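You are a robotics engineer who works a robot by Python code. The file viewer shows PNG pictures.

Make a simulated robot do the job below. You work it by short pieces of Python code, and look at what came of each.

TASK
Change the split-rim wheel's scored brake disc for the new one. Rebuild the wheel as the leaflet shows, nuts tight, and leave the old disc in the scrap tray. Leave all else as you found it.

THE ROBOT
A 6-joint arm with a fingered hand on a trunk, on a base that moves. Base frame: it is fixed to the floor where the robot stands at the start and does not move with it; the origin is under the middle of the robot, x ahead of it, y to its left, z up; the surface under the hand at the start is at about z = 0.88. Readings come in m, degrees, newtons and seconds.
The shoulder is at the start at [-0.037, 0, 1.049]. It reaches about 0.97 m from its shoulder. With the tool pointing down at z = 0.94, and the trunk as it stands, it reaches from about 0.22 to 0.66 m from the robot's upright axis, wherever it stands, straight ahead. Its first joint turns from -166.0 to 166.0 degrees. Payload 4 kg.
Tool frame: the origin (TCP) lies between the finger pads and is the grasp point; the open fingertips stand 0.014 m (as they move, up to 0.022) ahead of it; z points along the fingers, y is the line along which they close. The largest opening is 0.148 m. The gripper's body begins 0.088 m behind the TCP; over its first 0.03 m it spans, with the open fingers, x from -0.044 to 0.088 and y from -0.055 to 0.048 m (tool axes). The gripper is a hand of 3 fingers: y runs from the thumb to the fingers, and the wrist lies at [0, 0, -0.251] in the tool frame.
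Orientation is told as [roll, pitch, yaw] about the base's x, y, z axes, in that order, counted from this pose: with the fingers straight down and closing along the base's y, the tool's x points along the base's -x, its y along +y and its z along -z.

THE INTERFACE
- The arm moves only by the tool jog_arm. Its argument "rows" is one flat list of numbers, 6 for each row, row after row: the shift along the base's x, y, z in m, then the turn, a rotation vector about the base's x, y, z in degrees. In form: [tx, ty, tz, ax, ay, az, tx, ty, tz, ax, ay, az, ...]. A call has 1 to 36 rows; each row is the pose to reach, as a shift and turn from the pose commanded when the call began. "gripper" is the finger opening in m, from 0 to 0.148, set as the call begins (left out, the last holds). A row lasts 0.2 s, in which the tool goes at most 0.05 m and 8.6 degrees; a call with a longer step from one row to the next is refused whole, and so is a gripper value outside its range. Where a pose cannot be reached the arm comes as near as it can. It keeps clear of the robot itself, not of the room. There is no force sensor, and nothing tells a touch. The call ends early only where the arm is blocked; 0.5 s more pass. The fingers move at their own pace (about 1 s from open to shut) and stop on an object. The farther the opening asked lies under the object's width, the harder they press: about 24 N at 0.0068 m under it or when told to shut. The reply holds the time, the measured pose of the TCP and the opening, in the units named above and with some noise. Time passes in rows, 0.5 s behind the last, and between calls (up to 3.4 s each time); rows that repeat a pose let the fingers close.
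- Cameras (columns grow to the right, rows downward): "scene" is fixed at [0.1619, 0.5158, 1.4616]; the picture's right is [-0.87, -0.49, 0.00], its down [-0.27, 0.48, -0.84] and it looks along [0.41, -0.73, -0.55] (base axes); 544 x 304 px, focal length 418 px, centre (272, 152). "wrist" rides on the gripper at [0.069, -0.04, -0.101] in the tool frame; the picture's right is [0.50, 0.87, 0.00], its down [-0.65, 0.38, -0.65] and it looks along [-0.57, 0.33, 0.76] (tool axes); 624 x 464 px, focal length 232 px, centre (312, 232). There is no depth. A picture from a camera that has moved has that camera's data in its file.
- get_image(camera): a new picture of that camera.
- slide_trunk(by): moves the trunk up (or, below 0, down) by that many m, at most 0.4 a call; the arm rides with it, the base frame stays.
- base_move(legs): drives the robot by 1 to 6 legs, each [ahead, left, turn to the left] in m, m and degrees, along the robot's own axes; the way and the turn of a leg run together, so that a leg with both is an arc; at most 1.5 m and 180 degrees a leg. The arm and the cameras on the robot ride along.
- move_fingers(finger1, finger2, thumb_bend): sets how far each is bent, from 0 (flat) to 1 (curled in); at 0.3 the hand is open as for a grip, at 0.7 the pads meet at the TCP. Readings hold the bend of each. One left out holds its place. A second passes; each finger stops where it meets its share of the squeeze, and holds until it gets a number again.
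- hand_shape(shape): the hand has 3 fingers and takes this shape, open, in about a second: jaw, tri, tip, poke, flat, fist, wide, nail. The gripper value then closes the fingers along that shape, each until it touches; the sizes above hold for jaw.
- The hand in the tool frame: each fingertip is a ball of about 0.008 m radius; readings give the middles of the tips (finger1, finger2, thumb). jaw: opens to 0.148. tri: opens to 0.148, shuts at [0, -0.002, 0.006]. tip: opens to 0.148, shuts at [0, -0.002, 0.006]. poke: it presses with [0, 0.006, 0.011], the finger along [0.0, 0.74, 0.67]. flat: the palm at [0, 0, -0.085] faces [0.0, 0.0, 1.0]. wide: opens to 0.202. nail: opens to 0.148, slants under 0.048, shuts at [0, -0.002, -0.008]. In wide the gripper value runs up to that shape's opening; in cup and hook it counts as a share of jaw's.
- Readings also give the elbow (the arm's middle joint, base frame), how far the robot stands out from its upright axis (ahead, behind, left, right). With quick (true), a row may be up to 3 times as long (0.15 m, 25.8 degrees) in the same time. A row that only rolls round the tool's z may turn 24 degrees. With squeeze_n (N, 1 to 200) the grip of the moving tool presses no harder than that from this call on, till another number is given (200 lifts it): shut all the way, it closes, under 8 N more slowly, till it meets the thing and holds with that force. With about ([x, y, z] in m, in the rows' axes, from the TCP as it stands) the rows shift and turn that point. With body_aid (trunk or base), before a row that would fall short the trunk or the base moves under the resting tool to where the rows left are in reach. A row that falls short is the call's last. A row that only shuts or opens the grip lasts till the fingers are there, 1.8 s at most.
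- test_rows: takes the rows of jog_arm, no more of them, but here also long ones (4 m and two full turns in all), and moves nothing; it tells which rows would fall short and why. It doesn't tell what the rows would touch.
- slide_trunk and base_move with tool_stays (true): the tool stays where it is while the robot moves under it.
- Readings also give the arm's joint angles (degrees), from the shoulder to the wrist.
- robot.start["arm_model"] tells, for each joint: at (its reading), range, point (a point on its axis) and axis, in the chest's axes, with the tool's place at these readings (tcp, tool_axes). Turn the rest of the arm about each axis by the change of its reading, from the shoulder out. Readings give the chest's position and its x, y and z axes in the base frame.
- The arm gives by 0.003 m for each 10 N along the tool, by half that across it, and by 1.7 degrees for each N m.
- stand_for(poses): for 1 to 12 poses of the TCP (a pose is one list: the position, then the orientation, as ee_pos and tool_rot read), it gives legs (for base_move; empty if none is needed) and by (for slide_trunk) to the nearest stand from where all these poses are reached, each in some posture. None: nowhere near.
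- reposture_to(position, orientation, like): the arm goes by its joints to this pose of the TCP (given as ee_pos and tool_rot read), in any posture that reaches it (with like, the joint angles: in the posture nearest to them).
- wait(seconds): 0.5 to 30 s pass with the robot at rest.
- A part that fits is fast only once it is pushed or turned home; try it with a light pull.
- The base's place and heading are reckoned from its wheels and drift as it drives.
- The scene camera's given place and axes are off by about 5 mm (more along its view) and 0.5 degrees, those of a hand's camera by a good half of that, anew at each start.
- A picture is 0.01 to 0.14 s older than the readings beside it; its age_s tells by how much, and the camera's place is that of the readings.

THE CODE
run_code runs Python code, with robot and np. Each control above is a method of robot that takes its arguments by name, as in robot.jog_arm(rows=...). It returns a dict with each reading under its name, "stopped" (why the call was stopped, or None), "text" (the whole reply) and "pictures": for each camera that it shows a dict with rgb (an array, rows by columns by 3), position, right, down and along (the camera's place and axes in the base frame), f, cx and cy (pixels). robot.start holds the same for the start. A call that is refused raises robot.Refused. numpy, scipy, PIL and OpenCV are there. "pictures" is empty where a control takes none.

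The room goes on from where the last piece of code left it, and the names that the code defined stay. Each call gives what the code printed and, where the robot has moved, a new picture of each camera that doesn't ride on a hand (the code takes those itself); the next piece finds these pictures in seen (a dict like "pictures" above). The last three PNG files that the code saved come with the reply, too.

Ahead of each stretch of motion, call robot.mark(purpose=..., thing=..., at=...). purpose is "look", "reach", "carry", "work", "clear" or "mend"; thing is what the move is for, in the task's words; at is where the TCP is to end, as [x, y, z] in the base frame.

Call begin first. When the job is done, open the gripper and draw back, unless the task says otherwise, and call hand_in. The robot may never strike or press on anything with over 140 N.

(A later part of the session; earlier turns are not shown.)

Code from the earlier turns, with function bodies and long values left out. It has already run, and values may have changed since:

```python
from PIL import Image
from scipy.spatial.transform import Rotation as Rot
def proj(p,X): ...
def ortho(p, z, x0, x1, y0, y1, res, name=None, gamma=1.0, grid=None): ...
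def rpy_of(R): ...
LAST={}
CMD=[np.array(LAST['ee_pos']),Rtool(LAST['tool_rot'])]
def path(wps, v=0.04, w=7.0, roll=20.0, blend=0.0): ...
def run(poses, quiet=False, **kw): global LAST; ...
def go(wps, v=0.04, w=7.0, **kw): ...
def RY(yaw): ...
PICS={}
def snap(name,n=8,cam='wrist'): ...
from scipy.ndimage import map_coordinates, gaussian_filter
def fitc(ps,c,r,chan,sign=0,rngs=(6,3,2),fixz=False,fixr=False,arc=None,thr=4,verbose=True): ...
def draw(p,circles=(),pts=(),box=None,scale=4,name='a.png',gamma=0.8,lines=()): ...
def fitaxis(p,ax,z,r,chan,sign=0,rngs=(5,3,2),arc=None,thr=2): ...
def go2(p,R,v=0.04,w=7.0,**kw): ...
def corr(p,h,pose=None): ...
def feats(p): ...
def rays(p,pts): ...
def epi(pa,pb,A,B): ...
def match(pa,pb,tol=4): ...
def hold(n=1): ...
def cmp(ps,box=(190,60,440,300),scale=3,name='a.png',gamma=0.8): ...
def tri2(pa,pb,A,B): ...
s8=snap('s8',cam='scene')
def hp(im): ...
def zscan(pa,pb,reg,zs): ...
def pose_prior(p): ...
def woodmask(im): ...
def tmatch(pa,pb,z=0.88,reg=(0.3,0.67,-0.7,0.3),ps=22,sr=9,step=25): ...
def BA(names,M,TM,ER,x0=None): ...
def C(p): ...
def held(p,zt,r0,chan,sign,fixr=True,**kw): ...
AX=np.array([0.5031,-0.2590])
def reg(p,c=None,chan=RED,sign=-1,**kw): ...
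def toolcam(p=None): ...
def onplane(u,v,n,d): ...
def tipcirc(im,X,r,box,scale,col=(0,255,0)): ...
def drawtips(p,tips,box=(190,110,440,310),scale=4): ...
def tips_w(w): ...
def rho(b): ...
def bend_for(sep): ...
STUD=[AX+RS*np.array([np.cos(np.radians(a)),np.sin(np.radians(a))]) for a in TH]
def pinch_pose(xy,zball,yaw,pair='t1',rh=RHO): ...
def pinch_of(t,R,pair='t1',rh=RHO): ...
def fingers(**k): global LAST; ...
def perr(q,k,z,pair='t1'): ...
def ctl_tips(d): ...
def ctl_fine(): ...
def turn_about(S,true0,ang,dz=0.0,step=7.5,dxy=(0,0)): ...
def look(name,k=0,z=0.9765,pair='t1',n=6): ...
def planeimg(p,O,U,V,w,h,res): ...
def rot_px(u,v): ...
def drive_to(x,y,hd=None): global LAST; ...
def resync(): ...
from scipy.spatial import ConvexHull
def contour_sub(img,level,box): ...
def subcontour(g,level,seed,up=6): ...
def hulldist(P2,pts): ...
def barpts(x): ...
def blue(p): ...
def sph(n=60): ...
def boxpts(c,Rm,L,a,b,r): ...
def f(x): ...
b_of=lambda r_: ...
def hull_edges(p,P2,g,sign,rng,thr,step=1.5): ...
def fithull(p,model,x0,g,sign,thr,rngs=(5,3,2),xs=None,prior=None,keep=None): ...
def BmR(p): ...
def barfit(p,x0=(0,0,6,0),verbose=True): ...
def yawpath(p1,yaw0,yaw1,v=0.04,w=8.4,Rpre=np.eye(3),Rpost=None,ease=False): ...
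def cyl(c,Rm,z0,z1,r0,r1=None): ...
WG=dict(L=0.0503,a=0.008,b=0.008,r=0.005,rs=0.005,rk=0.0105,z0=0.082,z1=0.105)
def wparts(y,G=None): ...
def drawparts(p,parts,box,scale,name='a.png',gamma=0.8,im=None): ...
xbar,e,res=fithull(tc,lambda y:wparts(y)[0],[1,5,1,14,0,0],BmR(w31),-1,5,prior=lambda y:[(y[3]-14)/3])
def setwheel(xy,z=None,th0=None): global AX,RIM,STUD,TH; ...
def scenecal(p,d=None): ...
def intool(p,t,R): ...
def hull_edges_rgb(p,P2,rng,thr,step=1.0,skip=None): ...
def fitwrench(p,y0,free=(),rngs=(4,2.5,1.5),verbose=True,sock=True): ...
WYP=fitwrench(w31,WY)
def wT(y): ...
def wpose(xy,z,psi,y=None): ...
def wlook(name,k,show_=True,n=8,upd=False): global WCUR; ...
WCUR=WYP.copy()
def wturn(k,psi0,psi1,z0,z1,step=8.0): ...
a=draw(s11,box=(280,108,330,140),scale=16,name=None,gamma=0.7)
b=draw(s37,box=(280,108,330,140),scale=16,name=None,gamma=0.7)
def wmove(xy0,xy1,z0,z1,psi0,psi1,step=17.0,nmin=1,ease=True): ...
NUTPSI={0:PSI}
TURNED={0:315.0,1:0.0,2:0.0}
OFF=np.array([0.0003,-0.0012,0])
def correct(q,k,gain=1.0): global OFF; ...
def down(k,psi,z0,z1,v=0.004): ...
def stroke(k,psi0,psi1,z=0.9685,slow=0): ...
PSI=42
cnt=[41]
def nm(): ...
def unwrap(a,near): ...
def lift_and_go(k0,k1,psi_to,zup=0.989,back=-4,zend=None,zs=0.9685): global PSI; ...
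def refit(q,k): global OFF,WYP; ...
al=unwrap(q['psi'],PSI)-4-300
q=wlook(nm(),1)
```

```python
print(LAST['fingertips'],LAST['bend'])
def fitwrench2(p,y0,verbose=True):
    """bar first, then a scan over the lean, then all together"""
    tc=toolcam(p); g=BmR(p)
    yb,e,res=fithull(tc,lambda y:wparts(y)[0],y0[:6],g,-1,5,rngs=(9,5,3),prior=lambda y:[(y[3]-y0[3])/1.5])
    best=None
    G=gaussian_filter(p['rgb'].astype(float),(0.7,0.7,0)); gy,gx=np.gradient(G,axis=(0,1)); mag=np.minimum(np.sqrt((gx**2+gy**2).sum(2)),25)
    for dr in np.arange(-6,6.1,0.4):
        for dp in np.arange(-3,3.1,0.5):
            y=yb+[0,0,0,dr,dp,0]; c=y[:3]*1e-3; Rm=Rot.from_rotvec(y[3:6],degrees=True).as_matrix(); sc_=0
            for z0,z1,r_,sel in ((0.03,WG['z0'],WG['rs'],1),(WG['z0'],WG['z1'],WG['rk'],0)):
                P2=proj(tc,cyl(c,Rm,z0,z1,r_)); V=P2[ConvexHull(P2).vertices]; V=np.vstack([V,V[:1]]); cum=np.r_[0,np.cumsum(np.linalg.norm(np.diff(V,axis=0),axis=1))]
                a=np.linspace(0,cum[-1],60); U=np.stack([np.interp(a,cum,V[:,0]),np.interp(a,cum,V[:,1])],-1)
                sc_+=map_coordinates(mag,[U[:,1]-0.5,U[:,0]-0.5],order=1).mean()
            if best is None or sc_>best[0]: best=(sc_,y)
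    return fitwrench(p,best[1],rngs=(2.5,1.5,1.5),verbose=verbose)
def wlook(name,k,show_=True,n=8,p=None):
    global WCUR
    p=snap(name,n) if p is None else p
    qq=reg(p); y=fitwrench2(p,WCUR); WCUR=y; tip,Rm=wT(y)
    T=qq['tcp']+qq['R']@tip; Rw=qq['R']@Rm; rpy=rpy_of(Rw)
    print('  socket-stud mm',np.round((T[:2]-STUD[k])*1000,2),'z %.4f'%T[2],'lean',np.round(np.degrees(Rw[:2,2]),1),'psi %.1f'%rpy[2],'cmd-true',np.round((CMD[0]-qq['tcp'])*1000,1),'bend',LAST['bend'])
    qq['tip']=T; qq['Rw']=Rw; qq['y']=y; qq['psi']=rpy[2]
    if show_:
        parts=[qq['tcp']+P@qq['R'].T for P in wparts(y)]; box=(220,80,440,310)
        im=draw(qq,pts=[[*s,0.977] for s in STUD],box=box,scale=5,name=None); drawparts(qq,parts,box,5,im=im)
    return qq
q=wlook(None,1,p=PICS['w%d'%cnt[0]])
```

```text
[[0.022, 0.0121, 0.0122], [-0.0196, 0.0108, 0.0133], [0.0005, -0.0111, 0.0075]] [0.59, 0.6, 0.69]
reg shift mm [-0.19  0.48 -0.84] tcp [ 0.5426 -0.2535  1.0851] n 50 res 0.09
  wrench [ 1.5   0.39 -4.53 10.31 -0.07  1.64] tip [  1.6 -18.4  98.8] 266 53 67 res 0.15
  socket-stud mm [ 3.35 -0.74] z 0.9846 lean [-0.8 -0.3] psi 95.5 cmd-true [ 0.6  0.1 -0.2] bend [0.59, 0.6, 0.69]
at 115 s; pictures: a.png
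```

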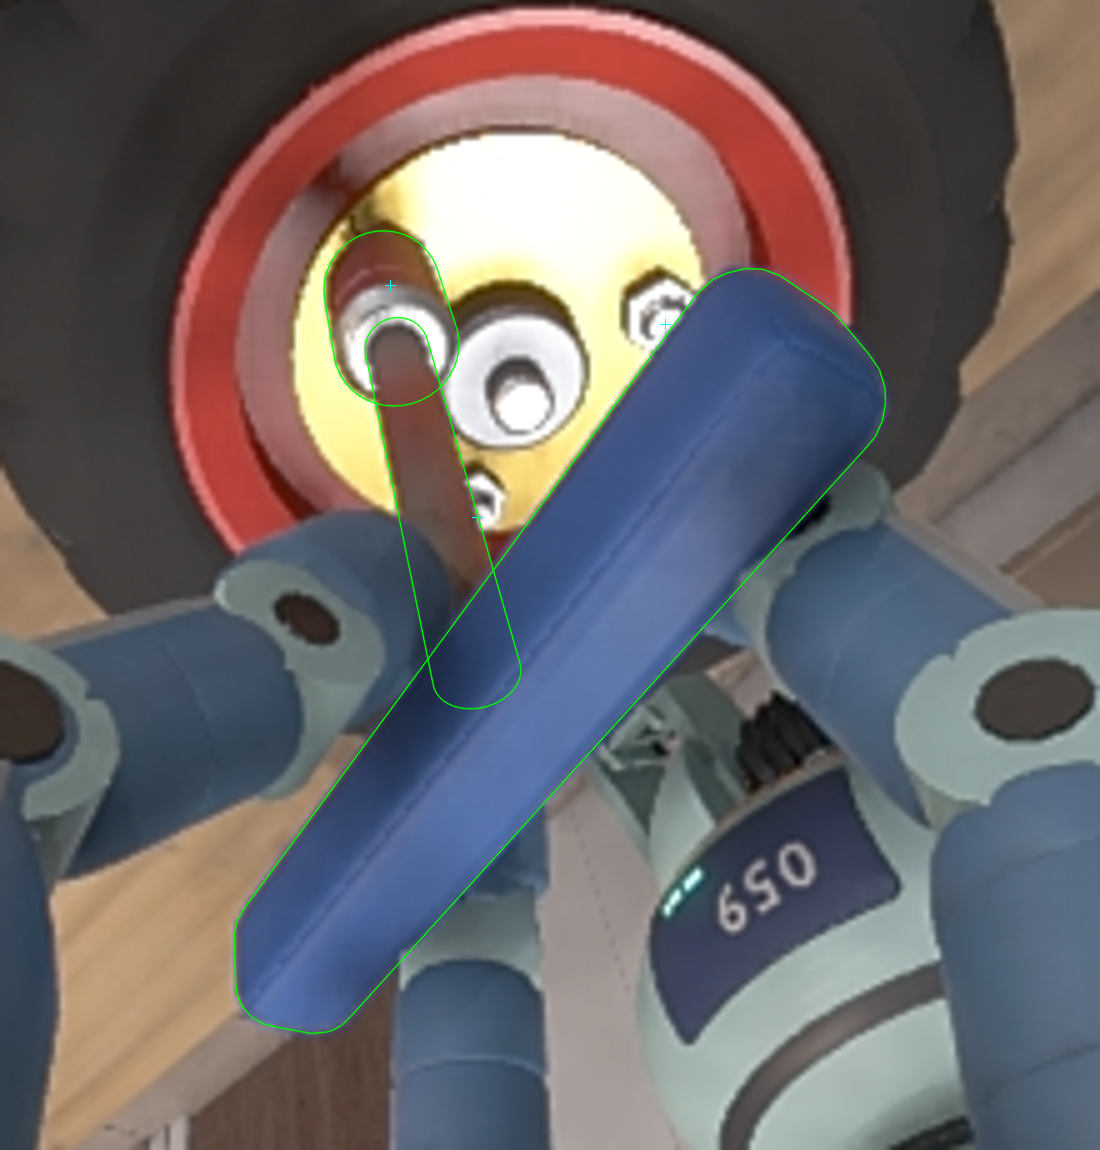

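```python
def engage(k,q,ztop,zseat=0.9685,tol=0.0007):
    """from a look q above the nut: aim on the way down, seat the socket"""
    global OFF
    refit(q,k); z=q['tip'][2]; zt=ztop+0.002
    for it in range(4):
        run(down(k,PSI,max(z,zt+0.0001),zt),quiet=True); z=zt
        q=wlook(nm(),k,show_=False); e=q['tip'][:2]-STUD[k]
        if np.linalg.norm(e)<tol+0.0006: break
        correct(q,k)
    correct(q,k,0.7)
    run(down(k,PSI,zt,ztop-0.003,v=0.0025),quiet=True)
    q=wlook(nm(),k,show_=False)
    ok=q['tip'][2]<ztop-0.0015
    print('engaged' if ok else 'NOT ENGAGED'); return q,ok
robot.mark(purpose='work',thing='wheel nut 2',at=[float(x) for x in wpose(STUD[1],0.9685,42)[0]])
q,ok=engage(1,q,0.9746)
```

```text
err mm [-1.5  0.9  0.2] deg [ 0. -0.  0.] w 0.0171
reg shift mm [0.07 0.07 0.03] tcp [ 0.5375 -0.2525  1.0771] n 54 res 0.09
  wrench [ 1.79  3.05 -7.48  7.71  0.9   0.84] tip [  3.5 -11.   96.6] 253 47 68 res 0.2
  socket-stud mm [-7.03 -1.7 ] z 0.9801 lean [-2.5 -1.1] psi 95.6 cmd-true [ 1.  -0.8 -0. ] bend [0.58, 0.59, 0.7]
   err mm [-0.2  0.3 -0.5] deg [0.  0.1 0. ] w 0.0171
reg shift mm [ 0.07  0.82 -0.08] tcp [ 0.5452 -0.2513  1.0763] n 51 res 0.09
  wrench [ 1.58  3.37 -6.89  6.66 -0.43  1.51] tip [ 1.  -8.8 97.4] 258 40 66 res 0.14
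  socket-stud mm [-2.2   1.77] z 0.9789 lean [-3.8  0. ] psi 94.8 cmd-true [ 0.4 -0.3  0.8] bend [0.58, 0.59, 0.7]
   err mm [-0.1  0.2 -1.9] deg [ 0. -0.  0.] w 0.0171
reg shift mm [-0.32  1.31  0.8 ] tcp [ 0.5472 -0.2522  1.0769] n 50 res 0.08
  wrench [ 1.56  3.42 -6.85  6.61 -0.48  1.54] tip [ 0.8 -8.7 97.5] 258 40 62 res 0.13
  socket-stud mm [-0.17  1.05] z 0.9795 lean [-3.8  0.1] psi 94.7 cmd-true [ 0.5 -1.2  0.2] bend [0.58, 0.59, 0.7]
   err mm [0.  0.6 0.2] deg [ 0. -0.  0.] w 0.0171
reg shift mm [0.57 0.08 0.02] tcp [ 0.5479 -0.2533  1.0718] n 53 res 0.09
  wrench [ 1.6   3.4  -6.93  6.73 -0.34  1.47] tip [ 1.1 -8.9 97.3] 257 40 66 res 0.14
  socket-stud mm [ 0.91 -0.35] z 0.9744 lean [-3.6 -0. ] psi 94.8 cmd-true [-0.1 -0.8  0.3] bend [0.58, 0.59, 0.7]
NOT ENGAGED
at 119 s; pictures: scene
```

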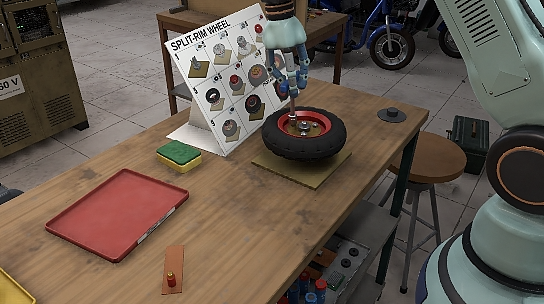

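```python
refit(q,1)
run([wpose(STUD[1],0.9765,PSI),wpose(STUD[1],0.9765,PSI)],quiet=True)
q=wlook(nm(),1,show_=False); correct(q,1,0.8)
run(down(1,PSI,0.9765,0.9716,v=0.0025),quiet=True)
q=wlook(nm(),1); print(LAST['fingertips'])
```

```text
err mm [ 0.2  0.9 -0. ] deg [-0.1 -0.   0.2] w 0.0169
reg shift mm [0.36 0.31 0.95] tcp [ 0.5406 -0.2534  1.075 ] n 53 res 0.09
  wrench [ 1.56  3.48 -6.91  6.65 -0.3   1.51] tip [ 1.2 -8.7 97.4] 258 40 66 res 0.14
  socket-stud mm [-0.53 -0.83] z 0.9773 lean [-0.1 -0.2] psi 94.8 cmd-true [ 0.1 -0.3 -0.8] bend [0.58, 0.59, 0.7]
   err mm [2.  0.8 1. ] deg [-0.1 -0.   0.2] w 0.0169
reg shift mm [-0.37 -0.14  0.03] tcp [ 0.5419 -0.2527  1.0699] n 53 res 0.08
  wrench [ 1.54  3.53 -6.9   6.37 -0.22  1.5 ] tip [ 1.3 -8.1 97.5] 254 41 66 res 0.14
  socket-stud mm [ 0.08 -0.22] z 0.9722 lean [-0.4 -0.3] psi 94.8 cmd-true [-0.6 -0.4 -0.6] bend [0.58, 0.59, 0.7]
[[0.0223, 0.0138, 0.0126], [-0.0186, 0.0131, 0.0127], [0.0003, -0.0085, 0.0061]]
at 120 s; pictures: scene, a.png
```

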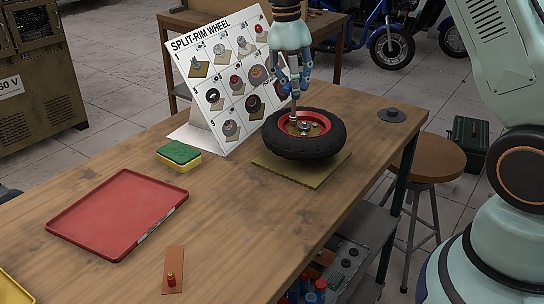

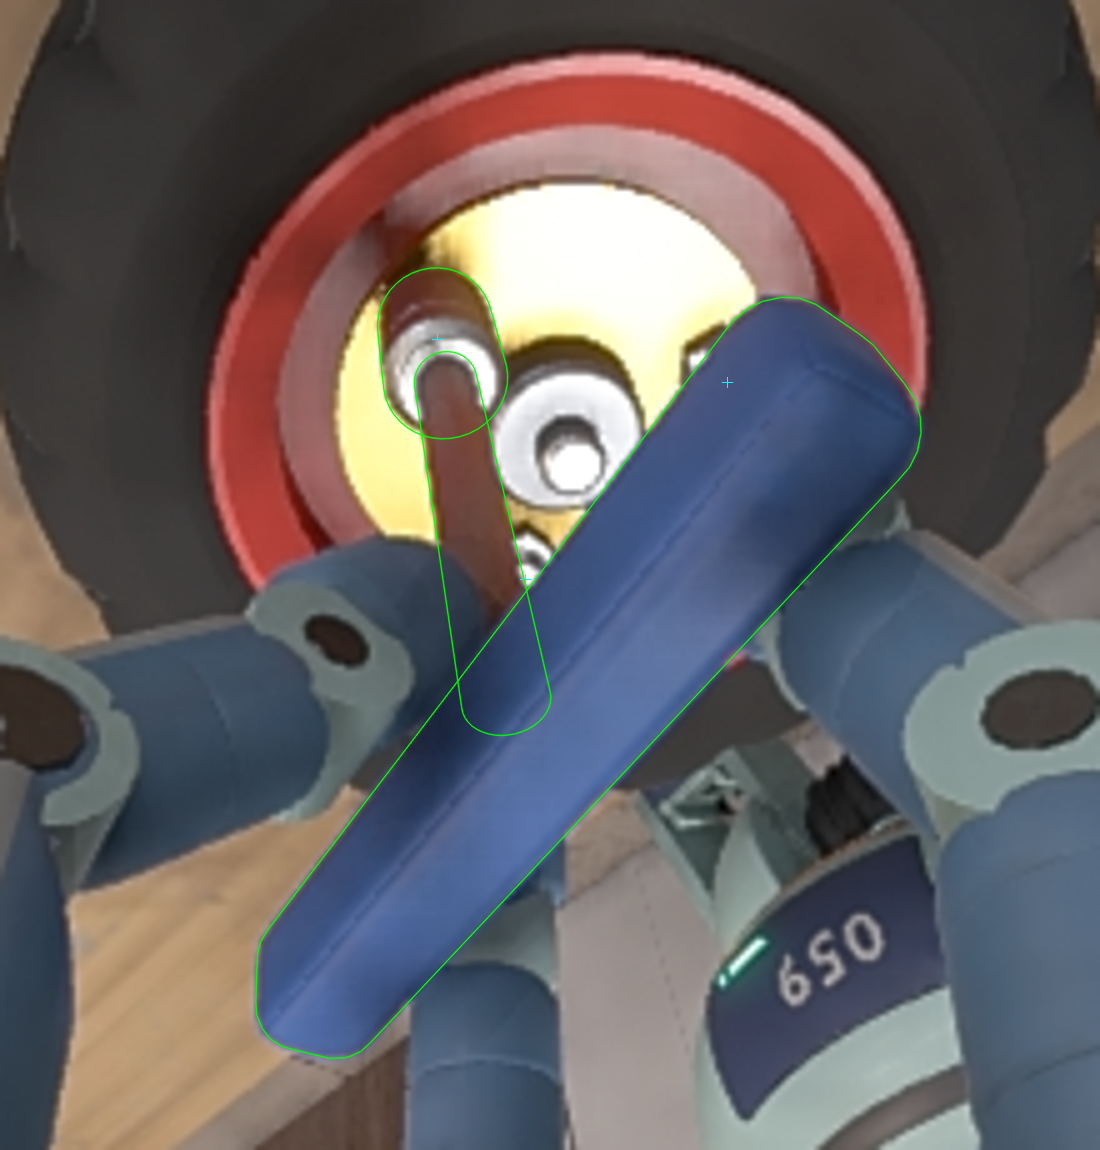

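```python
al=PSI
r=run(down(1,PSI,0.9716,0.969)+stroke(1,PSI,42,z=0.969),quick=True,quiet=True); PSI=42
q=wlook(nm(),1,show_=False); e=unwrap(q['psi'],PSI); TURNED[1]+=e-4-al; NUTPSI[1]=e-4; NUTPSI[0]=36.7
robot.mark(purpose='carry',thing='T-handle wrench onto nut 3',at=[float(x) for x in wpose(STUD[2],0.968,-274.6)[0]])
lift_and_go(1,2,-274.6,zup=0.998,zend=0.984,zs=0.969)
q=wlook(nm(),2,n=16); print(TURNED)
s45=snap('s45',16,cam='scene')
a=draw(s8,box=(280,108,330,140),scale=16,name=None,gamma=0.7); b=draw(s45,box=(280,108,330,140),scale=16,name=None,gamma=0.7); Image.fromarray(np.hstack([a,b])).save('c.png')
ortho(q,0.9735,AX[0]-0.045,AX[0]+0.045,AX[1]-0.045,AX[1]+0.045,0.0001,'b.png',gamma=1.2,grid=0.01);
```

```text
err mm [-0.   0.6 -0.3] deg [-0.3  0.1  0.3] w 0.0168
reg shift mm [0.76 0.44 0.64] tcp [ 0.5417 -0.2549  1.0667] n 64 res 0.08
  wrench [ 1.75  3.93 -8.25  7.28  0.01  1.58] tip [ 2.  -9.4 95.9] 253 40 65 res 0.14
  socket-stud mm [-0.1  -0.77] z 0.9704 lean [-0.  -0.9] psi 42.2 cmd-true [ 0.1 -0.8  0. ] bend [0.58, 0.59, 0.69]
   err mm [ 0.9  3.2 -1.3] deg [-0.1 -0.   0. ] w 0.0159
reg shift mm [-1.19 -0.09 -0.11] tcp [ 0.4984 -0.2219  1.081 ] n 72 res 0.1
  wrench [ 2.03  3.88 -9.46  4.21  2.03 -0.07] tip [ 5.7 -3.8 95.2] 250 42 60 res 0.21
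  socket-stud mm [-5.09 -2.4 ] z 0.9860 lean [-2.7 -2.2] psi 87.1 cmd-true [ 0.3 -2.1  0.7] bend [0.58, 0.59, 0.71]
{0: 315.0, 1: np.float64(616.5554097897993), 2: 0.0}
at 131 s; pictures: scene, a.png, c.png, b.png
```

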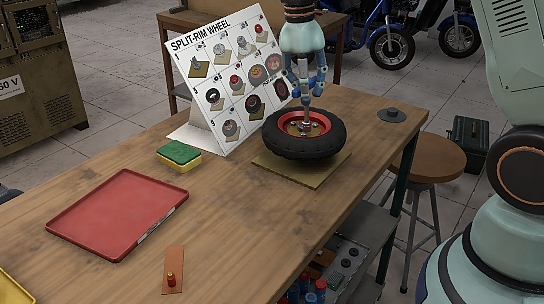

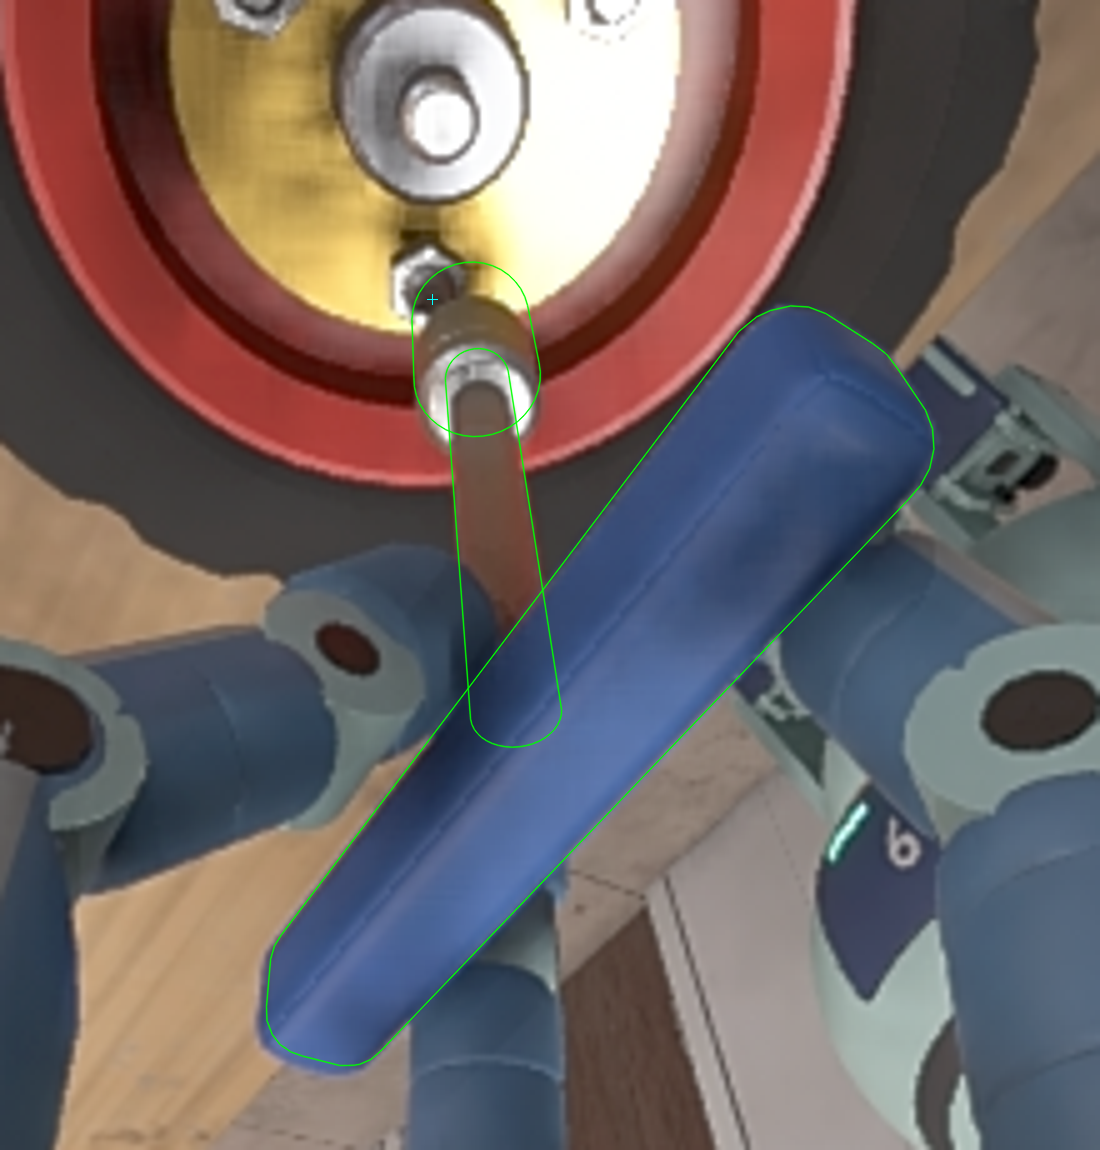

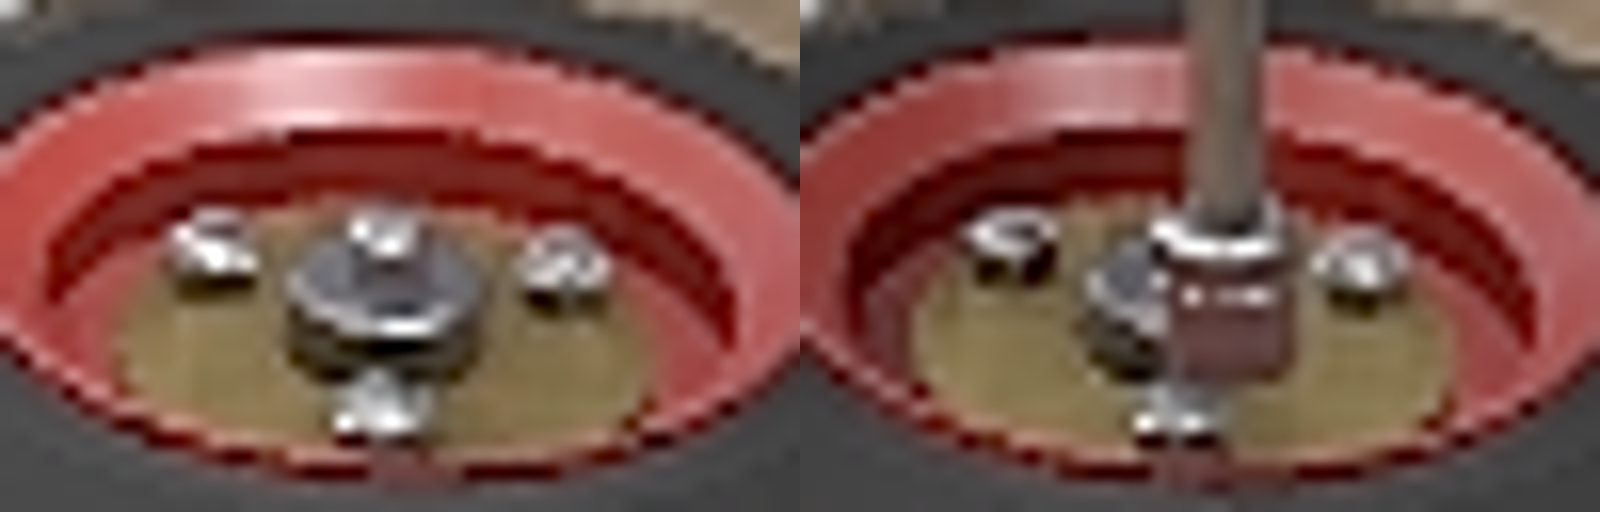

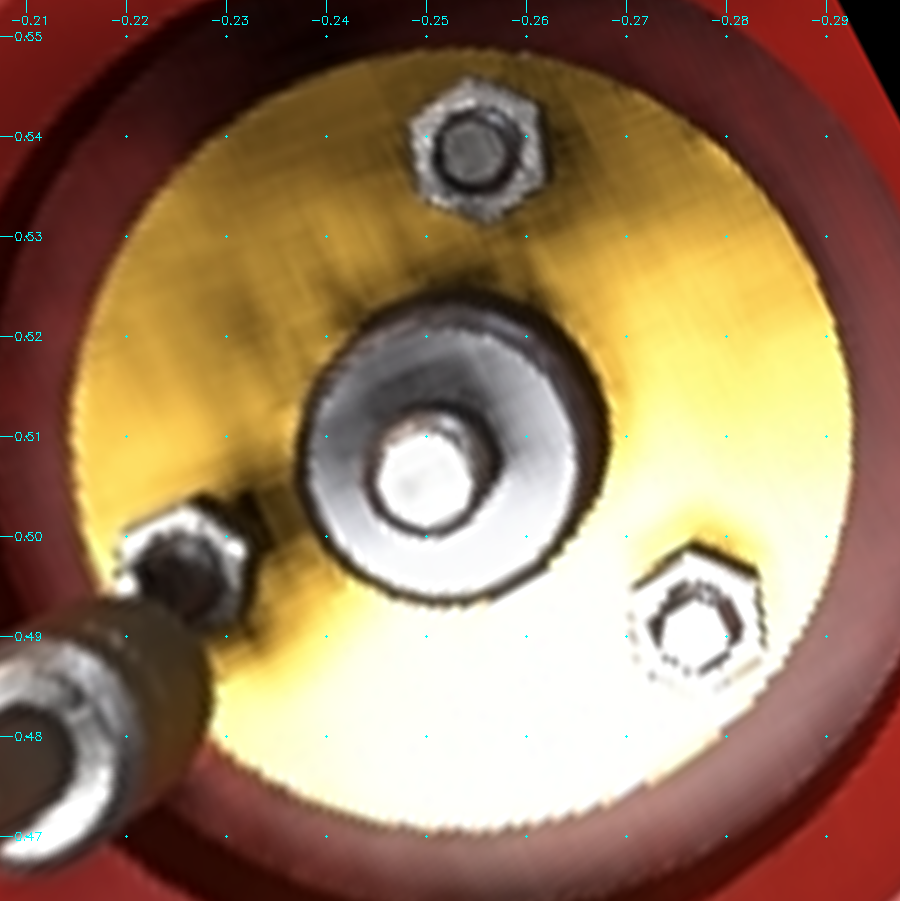

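```python
def fitwrench2(p,y0,verbose=True,drs=np.arange(-8,8.1,1.0),dps=np.arange(-6,6.1,1.0)):
    tc=toolcam(p); g=BmR(p)
    yb,e,res=fithull(tc,lambda y:wparts(y)[0],y0[:6],g,-1,5,rngs=(9,5,3),prior=lambda y:[(y[3]-y0[3])/1.5])
    G=gaussian_filter(p['rgb'].astype(float),(0.7,0.7,0)); gy,gx=np.gradient(G,axis=(0,1))
    def score(y):
        c=y[:3]*1e-3; Rm=Rot.from_rotvec(y[3:6],degrees=True).as_matrix(); sc_=0
        for z0,z1,r_,wt in ((0.03,WG['z0'],WG['rs'],1),(WG['z0'],WG['z1'],WG['rk'],1.5)):
            P2=proj(tc,cyl(c,Rm,z0,z1,r_)); V=P2[ConvexHull(P2).vertices]; V=np.vstack([V,V[:1]]); cum=np.r_[0,np.cumsum(np.linalg.norm(np.diff(V,axis=0),axis=1))]
            a=np.linspace(0,cum[-1],60); U=np.stack([np.interp(a,cum,V[:,0]),np.interp(a,cum,V[:,1])],-1); t=np.gradient(U,axis=0); t/=np.linalg.norm(t,axis=1)[:,None]+1e-9
            d=np.stack([map_coordinates(gx[...,k],[U[:,1]-0.5,U[:,0]-0.5],order=1)*t[:,1]-map_coordinates(gy[...,k],[U[:,1]-0.5,U[:,0]-0.5],order=1)*t[:,0] for k in range(3)],-1)
            sc_+=wt*np.minimum(np.linalg.norm(d,axis=1),15).mean()
        return sc_
    cand=sorted([(score(yb+[0,0,0,dr,dp,0]),dr,dp) for dr in np.arange(-8,8.1,0.5) for dp in np.arange(-6,6.1,0.6)],reverse=True)
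    y=yb+[0,0,0,cand[0][1],cand[0][2],0]
    return fitwrench(p,y,rngs=(2.5,1.5,1.5),verbose=verbose)
WCUR=np.array([2,3.9,-9.5,2,-2,0.])
q=wlook(None,2,p=PICS['w%d'%cnt[0]]); print(LAST['fingertips'])
```

```text
reg shift mm [-1.19 -0.09 -0.11] tcp [ 0.4984 -0.2219  1.081 ] n 72 res 0.1
  wrench [ 1.81  4.05 -9.18  2.52 -0.41  1.25] tip [ 1.1 -0.6 95.7] 252 29 63 res 0.14
  socket-stud mm [-8.13  2.38] z 0.9859 lean [-4.2  0.3] psi 85.6 cmd-true [ 0.3 -2.1  0.7] bend [0.58, 0.59, 0.71]
[[0.0211, 0.0154, 0.013], [-0.0186, 0.0131, 0.0127], [-0.0007, -0.0062, 0.0051]]
at 131 s; pictures: a.png
```

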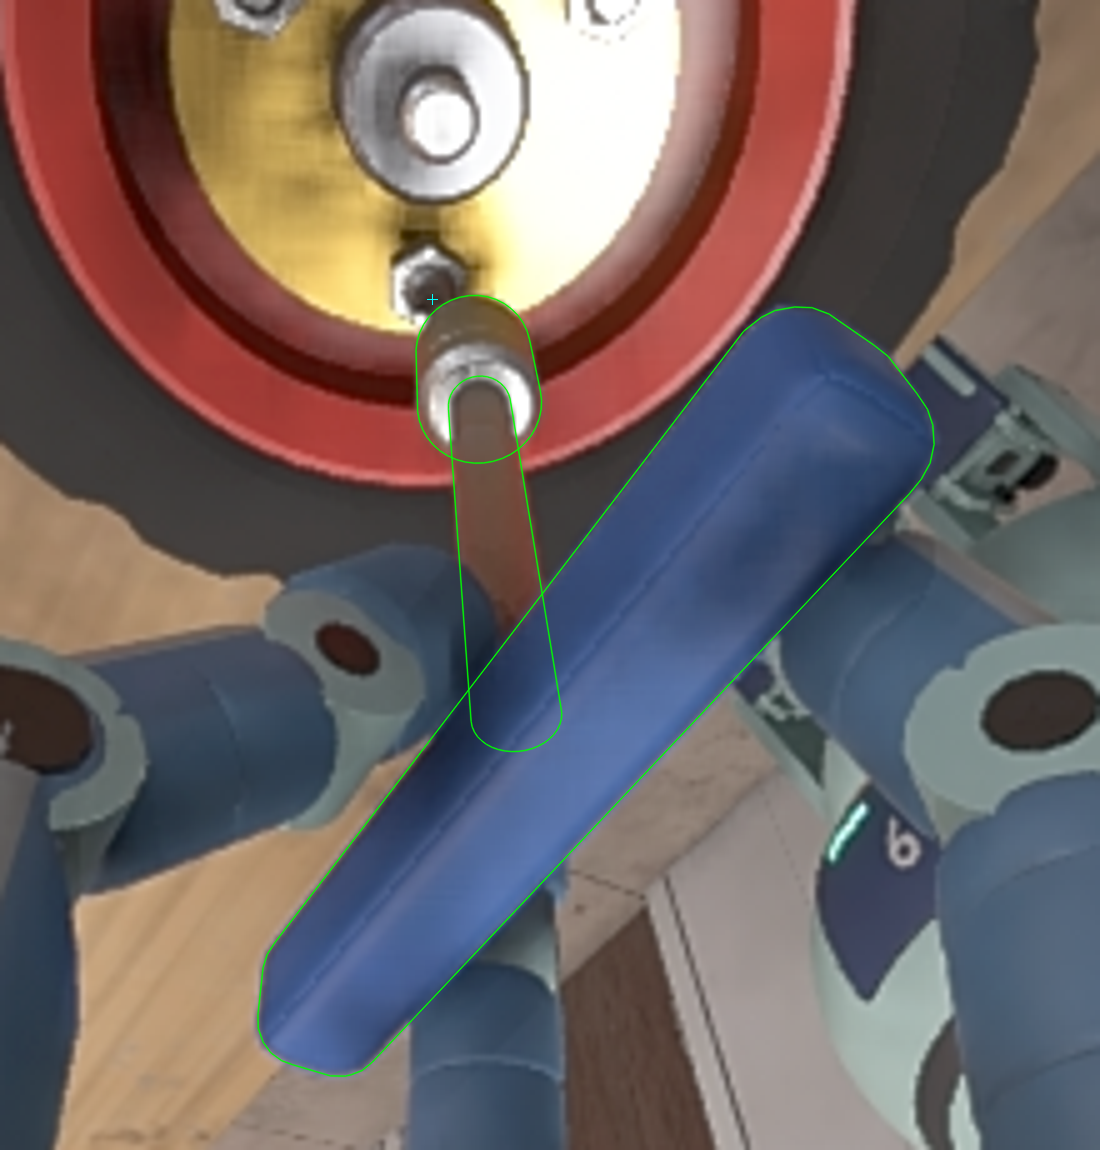

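```python
def engage(k,q,ztop,tol=0.0011,depth=0.003):
    global OFF
    refit(q,k); z=q['tip'][2]; zt=ztop+0.0025
    for it in range(4):
        run(down(k,PSI,max(z,zt+0.0001),zt,v=0.005),quiet=True); z=zt
        q=wlook(nm(),k,show_=False); e=q['tip'][:2]-STUD[k]
        if np.linalg.norm(e)<tol and abs(q['tip'][2]-zt)<0.0015: break
        refit(q,k)
    correct(q,k,0.7)
    run(down(k,PSI,zt,ztop-depth,v=0.0028),quiet=True)
    q=wlook(nm(),k,show_=False)
    ok=q['tip'][2]<ztop-0.0015
    print('engaged' if ok else 'NOT ENGAGED'); return q,ok
q,ok=engage(2,q,0.9735)
```

```text
err mm [ 0.3 -1.2 -0.9] deg [0.3 0.2 0.3] w 0.0159
reg shift mm [ 0.8   0.85 -0.49] tcp [ 0.5001 -0.2256  1.0708] n 68 res 0.1
  wrench [ 1.72  4.36 -8.66  3.12  0.15  1.21] tip [ 2.1 -1.4 96.2] 249 37 65 res 0.11
  socket-stud mm [ 1.08 -2.42] z 0.9747 lean [ 0.4 -0.3] psi 85.8 cmd-true [-0.3 -0.3  0.8] bend [0.58, 0.59, 0.71]
   err mm [-0.3 -0.3 -0.5] deg [-0.  -0.3  0.2] w 0.0159
reg shift mm [-0.02  0.2  -0.23] tcp [ 0.4986 -0.2234  1.0718] n 67 res 0.09
  wrench [ 1.78  4.16 -9.05  3.    0.12  1.2 ] tip [ 2.1 -1.3 95.8] 250 36 66 res 0.14
  socket-stud mm [-0.8   0.38] z 0.9760 lean [0.1 0.1] psi 85.7 cmd-true [ 0.8 -0.6  0.4] bend [0.58, 0.59, 0.71]
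   err mm [-0.   0.8 -0.8] deg [-0.  -0.3  0.2] w 0.0159
reg shift mm [ 0.17 -0.14  0.4 ] tcp [ 0.4998 -0.2234  1.0661] n 64 res 0.08
  wrench [ 1.72  4.3  -9.03  2.96  0.03  1.48] tip [ 1.8 -1.1 95.8] 253 32 65 res 0.1
  socket-stud mm [0.28 0.57] z 0.9704 lean [0.1 0.1] psi 85.4 cmd-true [ 0.2 -0.9  0.5] bend [0.58, 0.59, 0.71]
engaged
at 133 s; pictures: scene
```

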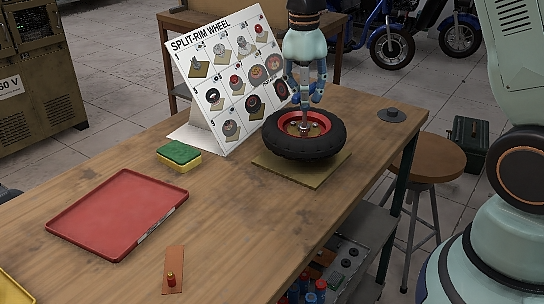

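```python
robot.mark(purpose='mend',thing='T-handle wrench',at=[float(STUD[2][0]),float(STUD[2][1]),1.035])
run(down(2,PSI,0.9705,0.967),quiet=True)
pu=np.r_[STUD[2],0]+OFF
r=run(hold(3)+path([(pu+[0,0,1.055],RY(PSI),0.006)],w=2),gripper=0.062,quiet=True)
r=go([(pu+[0,0,1.035],RY(PSI),0.007)],quiet=True); print(r['fingertips'])
WCUR=np.array([0,0,-37,0,0,0.])
p=snap(nm()); qq=reg(p); print('tcp-stud',np.round((qq['tcp'][:2]-STUD[2])*1000,2))
drawparts(toolcam(p),wparts(WCUR),(200,80,480,400),4)
```

```text
err mm [-0.1  0.6 -0.2] deg [-0.  -0.3  0.2] w 0.0162
   err mm [ 0.1  0.7 -1.7] deg [-0.1  0.1  0.2] w 0.0628
   err mm [0.2 1.2 0.1] deg [-0.1  0.2  0.2] w 0.0628
[[0.0334, 0.0202, 0.0058], [-0.0342, 0.0202, 0.0063], [0.0004, -0.0387, 0.0059]]
reg shift mm [-0.5   0.48 -0.18] tcp [ 0.4957 -0.2241  1.0348] n 57 res 0.09
tcp-stud [-0.06  1.19]
at 137 s; pictures: scene, a.png
```

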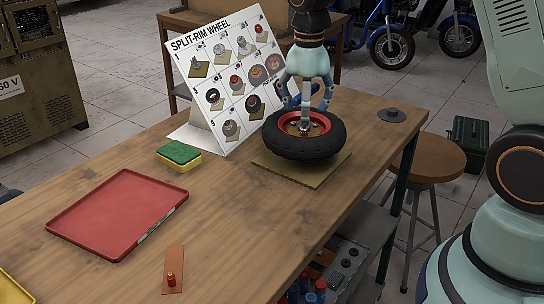

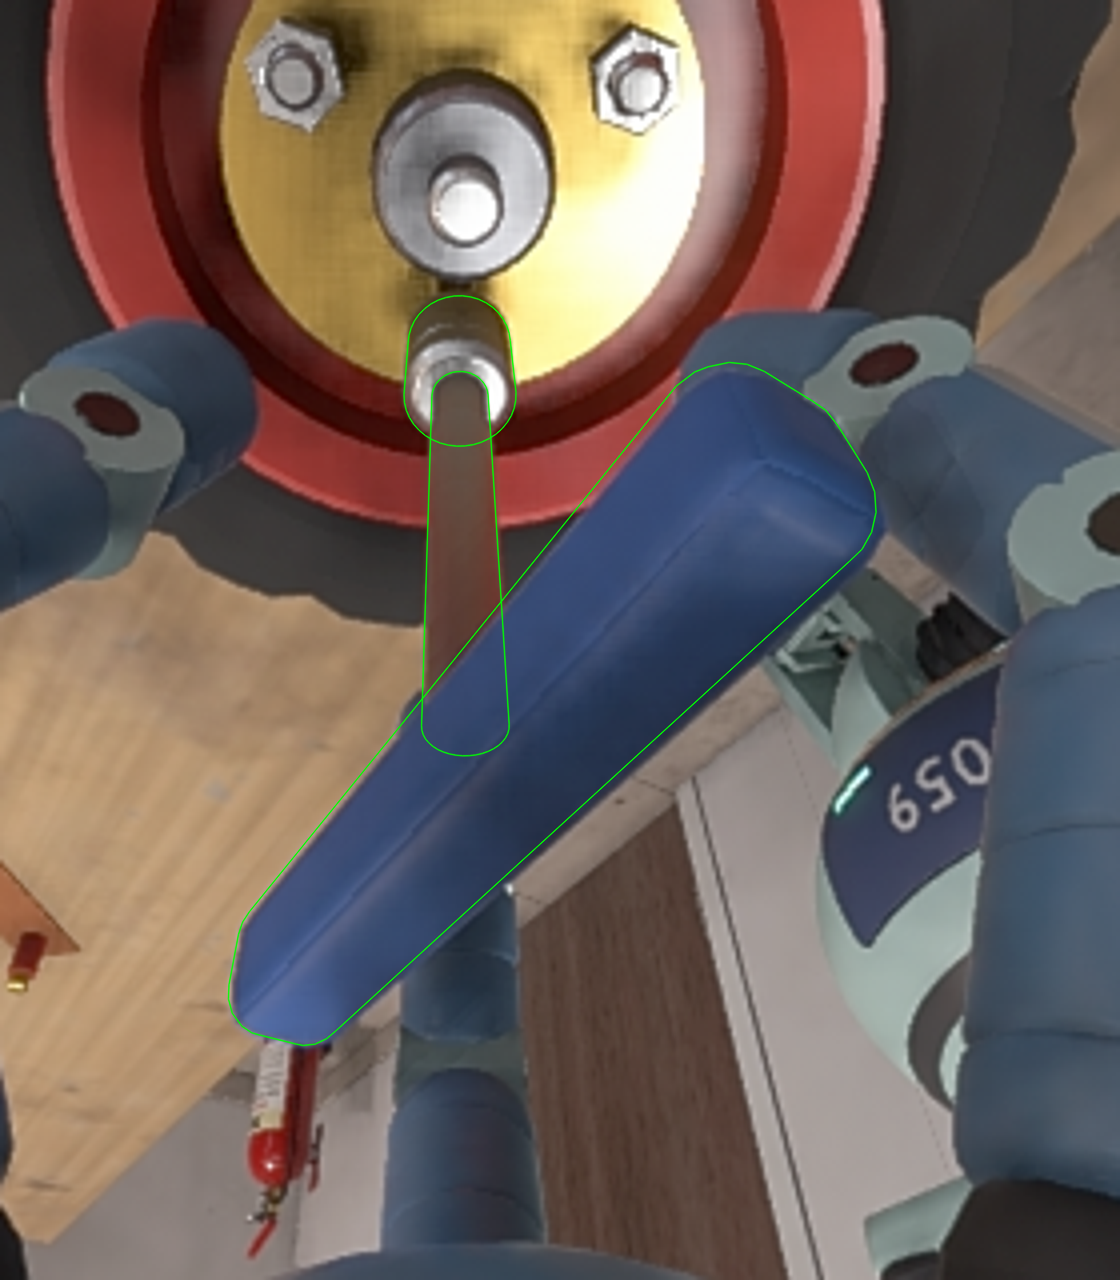

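```python
OFF=OFF-np.array([0,0.0009,0]); pu=np.r_[STUD[2],0]+OFF
r=run([(pu+[0,0,1.035],RY(PSI))],quiet=True)
r=run(hold(1),gripper=0.0,quiet=True); print(r['fingertips'],r['bend'])
p=snap(nm()); qq=reg(p); print('tcp-stud',np.round((qq['tcp'][:2]-STUD[2])*1000,2),qq['tcp'][2])
drawparts(toolcam(p),wparts(WCUR),(200,80,480,400),4)
```

```text
err mm [ 0.4  0.3 -0.3] deg [-0.1  0.1  0.2] w 0.0628
   err mm [ 0.5  0.4 -0.8] deg [-0.1  0.2  0.2] w 0.005
[[0.0113, 0.0073, 0.0046], [-0.0059, 0.0037, 0.0052], [-0.0003, -0.009, 0.0046]] [0.68, 0.7, 0.68]
reg shift mm [-0.39  1.    0.28] tcp [ 0.4955 -0.225   1.0342] n 54 res 0.1
tcp-stud [-0.27  0.3 ] 1.0341640204537137
at 140 s; pictures: scene, a.png
```

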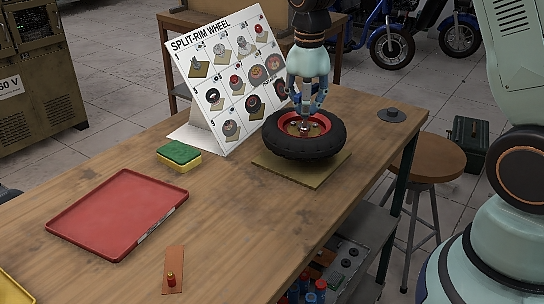

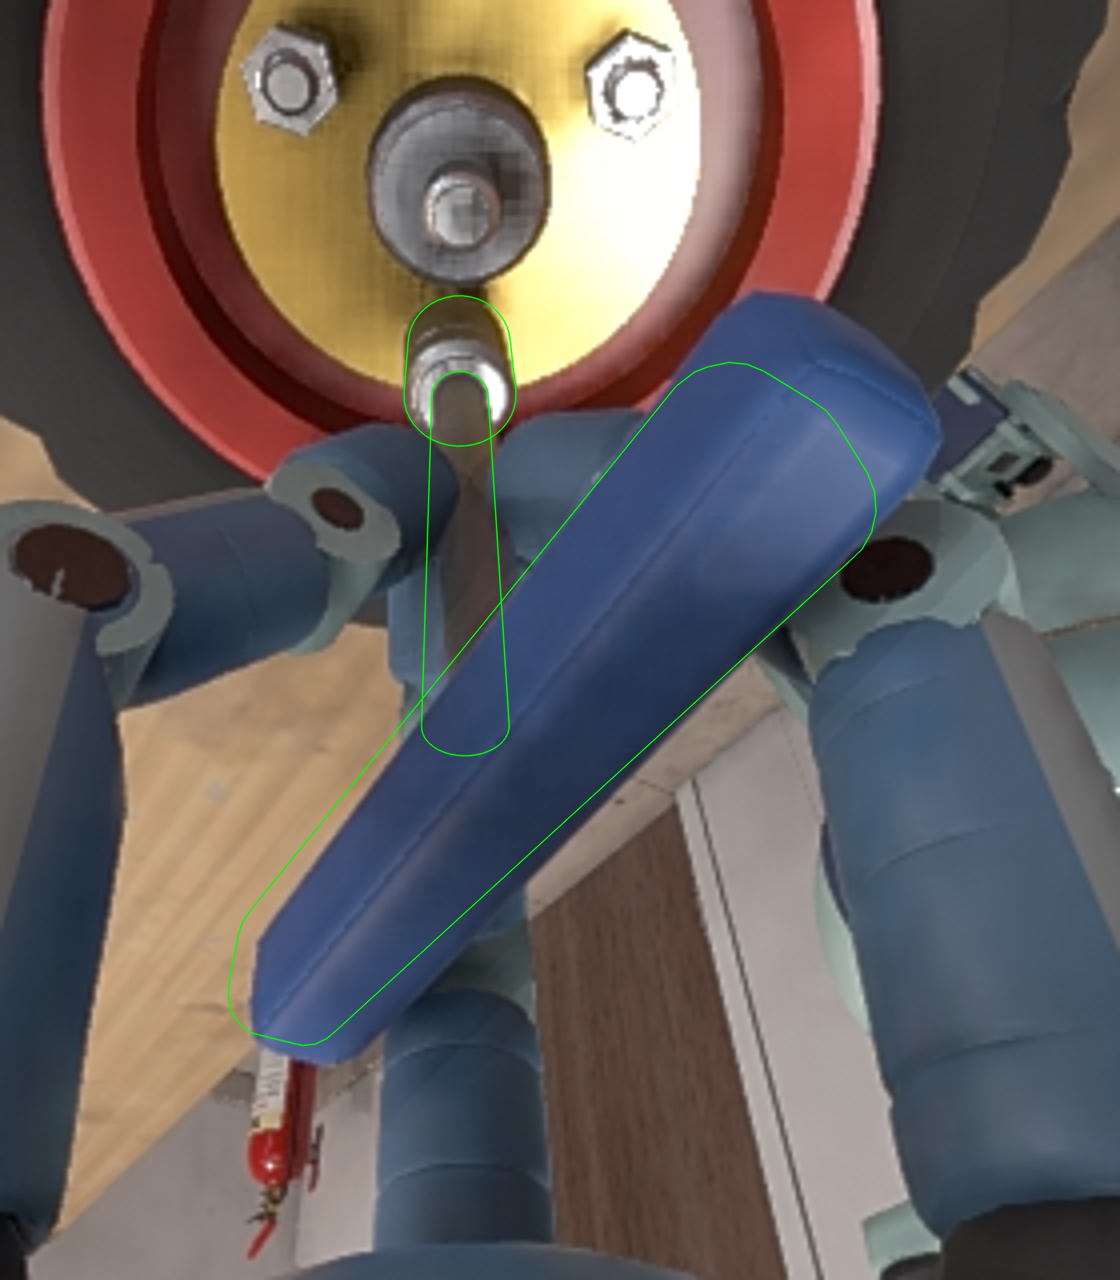

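```python
WCUR=np.array([3,0,-39,0,-1.5,0.])
q=wlook(None,2,p=PICS['w%d'%cnt[0]],show_=False); refit(q,2)
robot.mark(purpose='work',thing='wheel nut 3',at=[float(x) for x in wpose(STUD[2],0.9685,42)[0]])
r=run(wturn(2,PSI,PSI+45,0.968,0.9685,step=6),quiet=True); PSI+=45; print(r['fingertips'],PSI%360)
q=wlook(nm(),2)
```

```text
reg shift mm [-0.39  1.    0.28] tcp [ 0.4955 -0.225   1.0342] n 54 res 0.1
  wrench [  6.44   0.27 -39.02   0.7   -3.5   -0.93] tip [ 0.  -1.  65.8] 337 0 70 res 0.14
  socket-stud mm [0.37 0.16] z 0.9684 lean [0.7 3.4] psi 86.5 cmd-true [ 0.5 -1.7  0.8] bend [0.68, 0.7, 0.68]
   err mm [-0.8  0.6 -1. ] deg [-0.   0.  -0.1] w 0.0004
[[0.0036, 0.0048, 0.0051], [-0.0039, 0.0004, 0.0057], [-0.0001, -0.0055, 0.0058]] 130.39999999999998
reg shift mm [ 0.21  0.95 -0.16] tcp [ 0.4921 -0.2229  1.0333] n 59 res 0.08
  wrench [  6.62   3.55 -36.47  24.3   -6.9   10.7 ] tip [ -1.5 -40.5  58.5] 40 15 73 res 0.42
  socket-stud mm [28.38 25.95] z 0.9742 lean [17.2 15.8] psi 120.4 cmd-true [ 1.4 -1.1  0.9] bend [0.71, 0.71, 0.7]
at 142 s; pictures: scene, a.png
```

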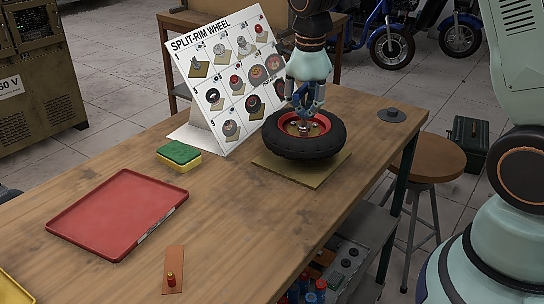

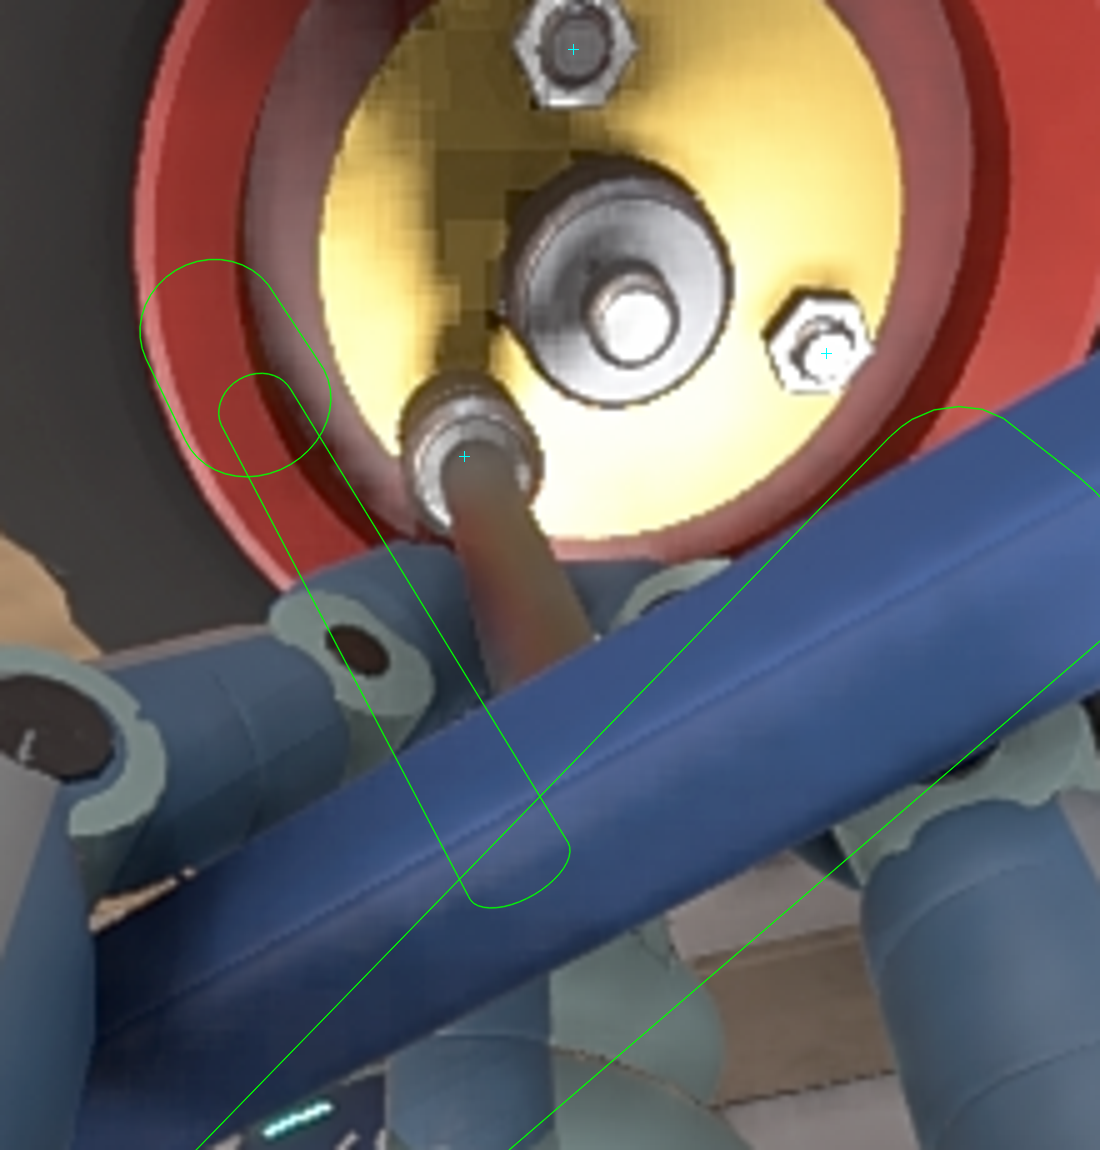

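```python
p=PICS['w%d'%cnt[0]]; qq=reg(p); tipT=qq['R'].T@(np.r_[STUD[2],0.9685]-qq['tcp'])
def yfrom(tip,lx,ly,yaw):
    z=np.array([lx,ly,1.]); z/=np.linalg.norm(z); Ra=Rot.align_vectors([z],[[0,0,1]])[0]; Rr=Ra*Rot.from_euler('z',yaw,degrees=True)
    return np.r_[(tip-Rr.apply([0,0,WG['z1']]))*1000,Rr.as_rotvec(degrees=True)]
x,e,res=fithull(toolcam(p),lambda v:wparts(yfrom(tipT,*v))[0],[-0.2,0.05,38],BmR(p),-1,5,rngs=(25,12,6,3),xs=[0.01,0.01,1])
WCUR=yfrom(tipT,*x); print(x,np.round(WCUR,1),len(e),res)
drawparts(toolcam(p),wparts(WCUR),(150,60,560,420),3)
sx=snap('sx',12,cam='scene'); draw(sx,box=(265,50,345,150),scale=10,name='b.png',gamma=0.7)
```

```text
reg shift mm [ 0.21  0.95 -0.16] tcp [ 0.4921 -0.2229  1.0333] n 59 res 0.08
[-0.22192734  0.02106292 29.4723945 ] [ 22.9  -4.3 -37.6  -4.4 -11.9  29.4] 360 0.20614056901317213
at 142 s; pictures: a.png, b.png
```

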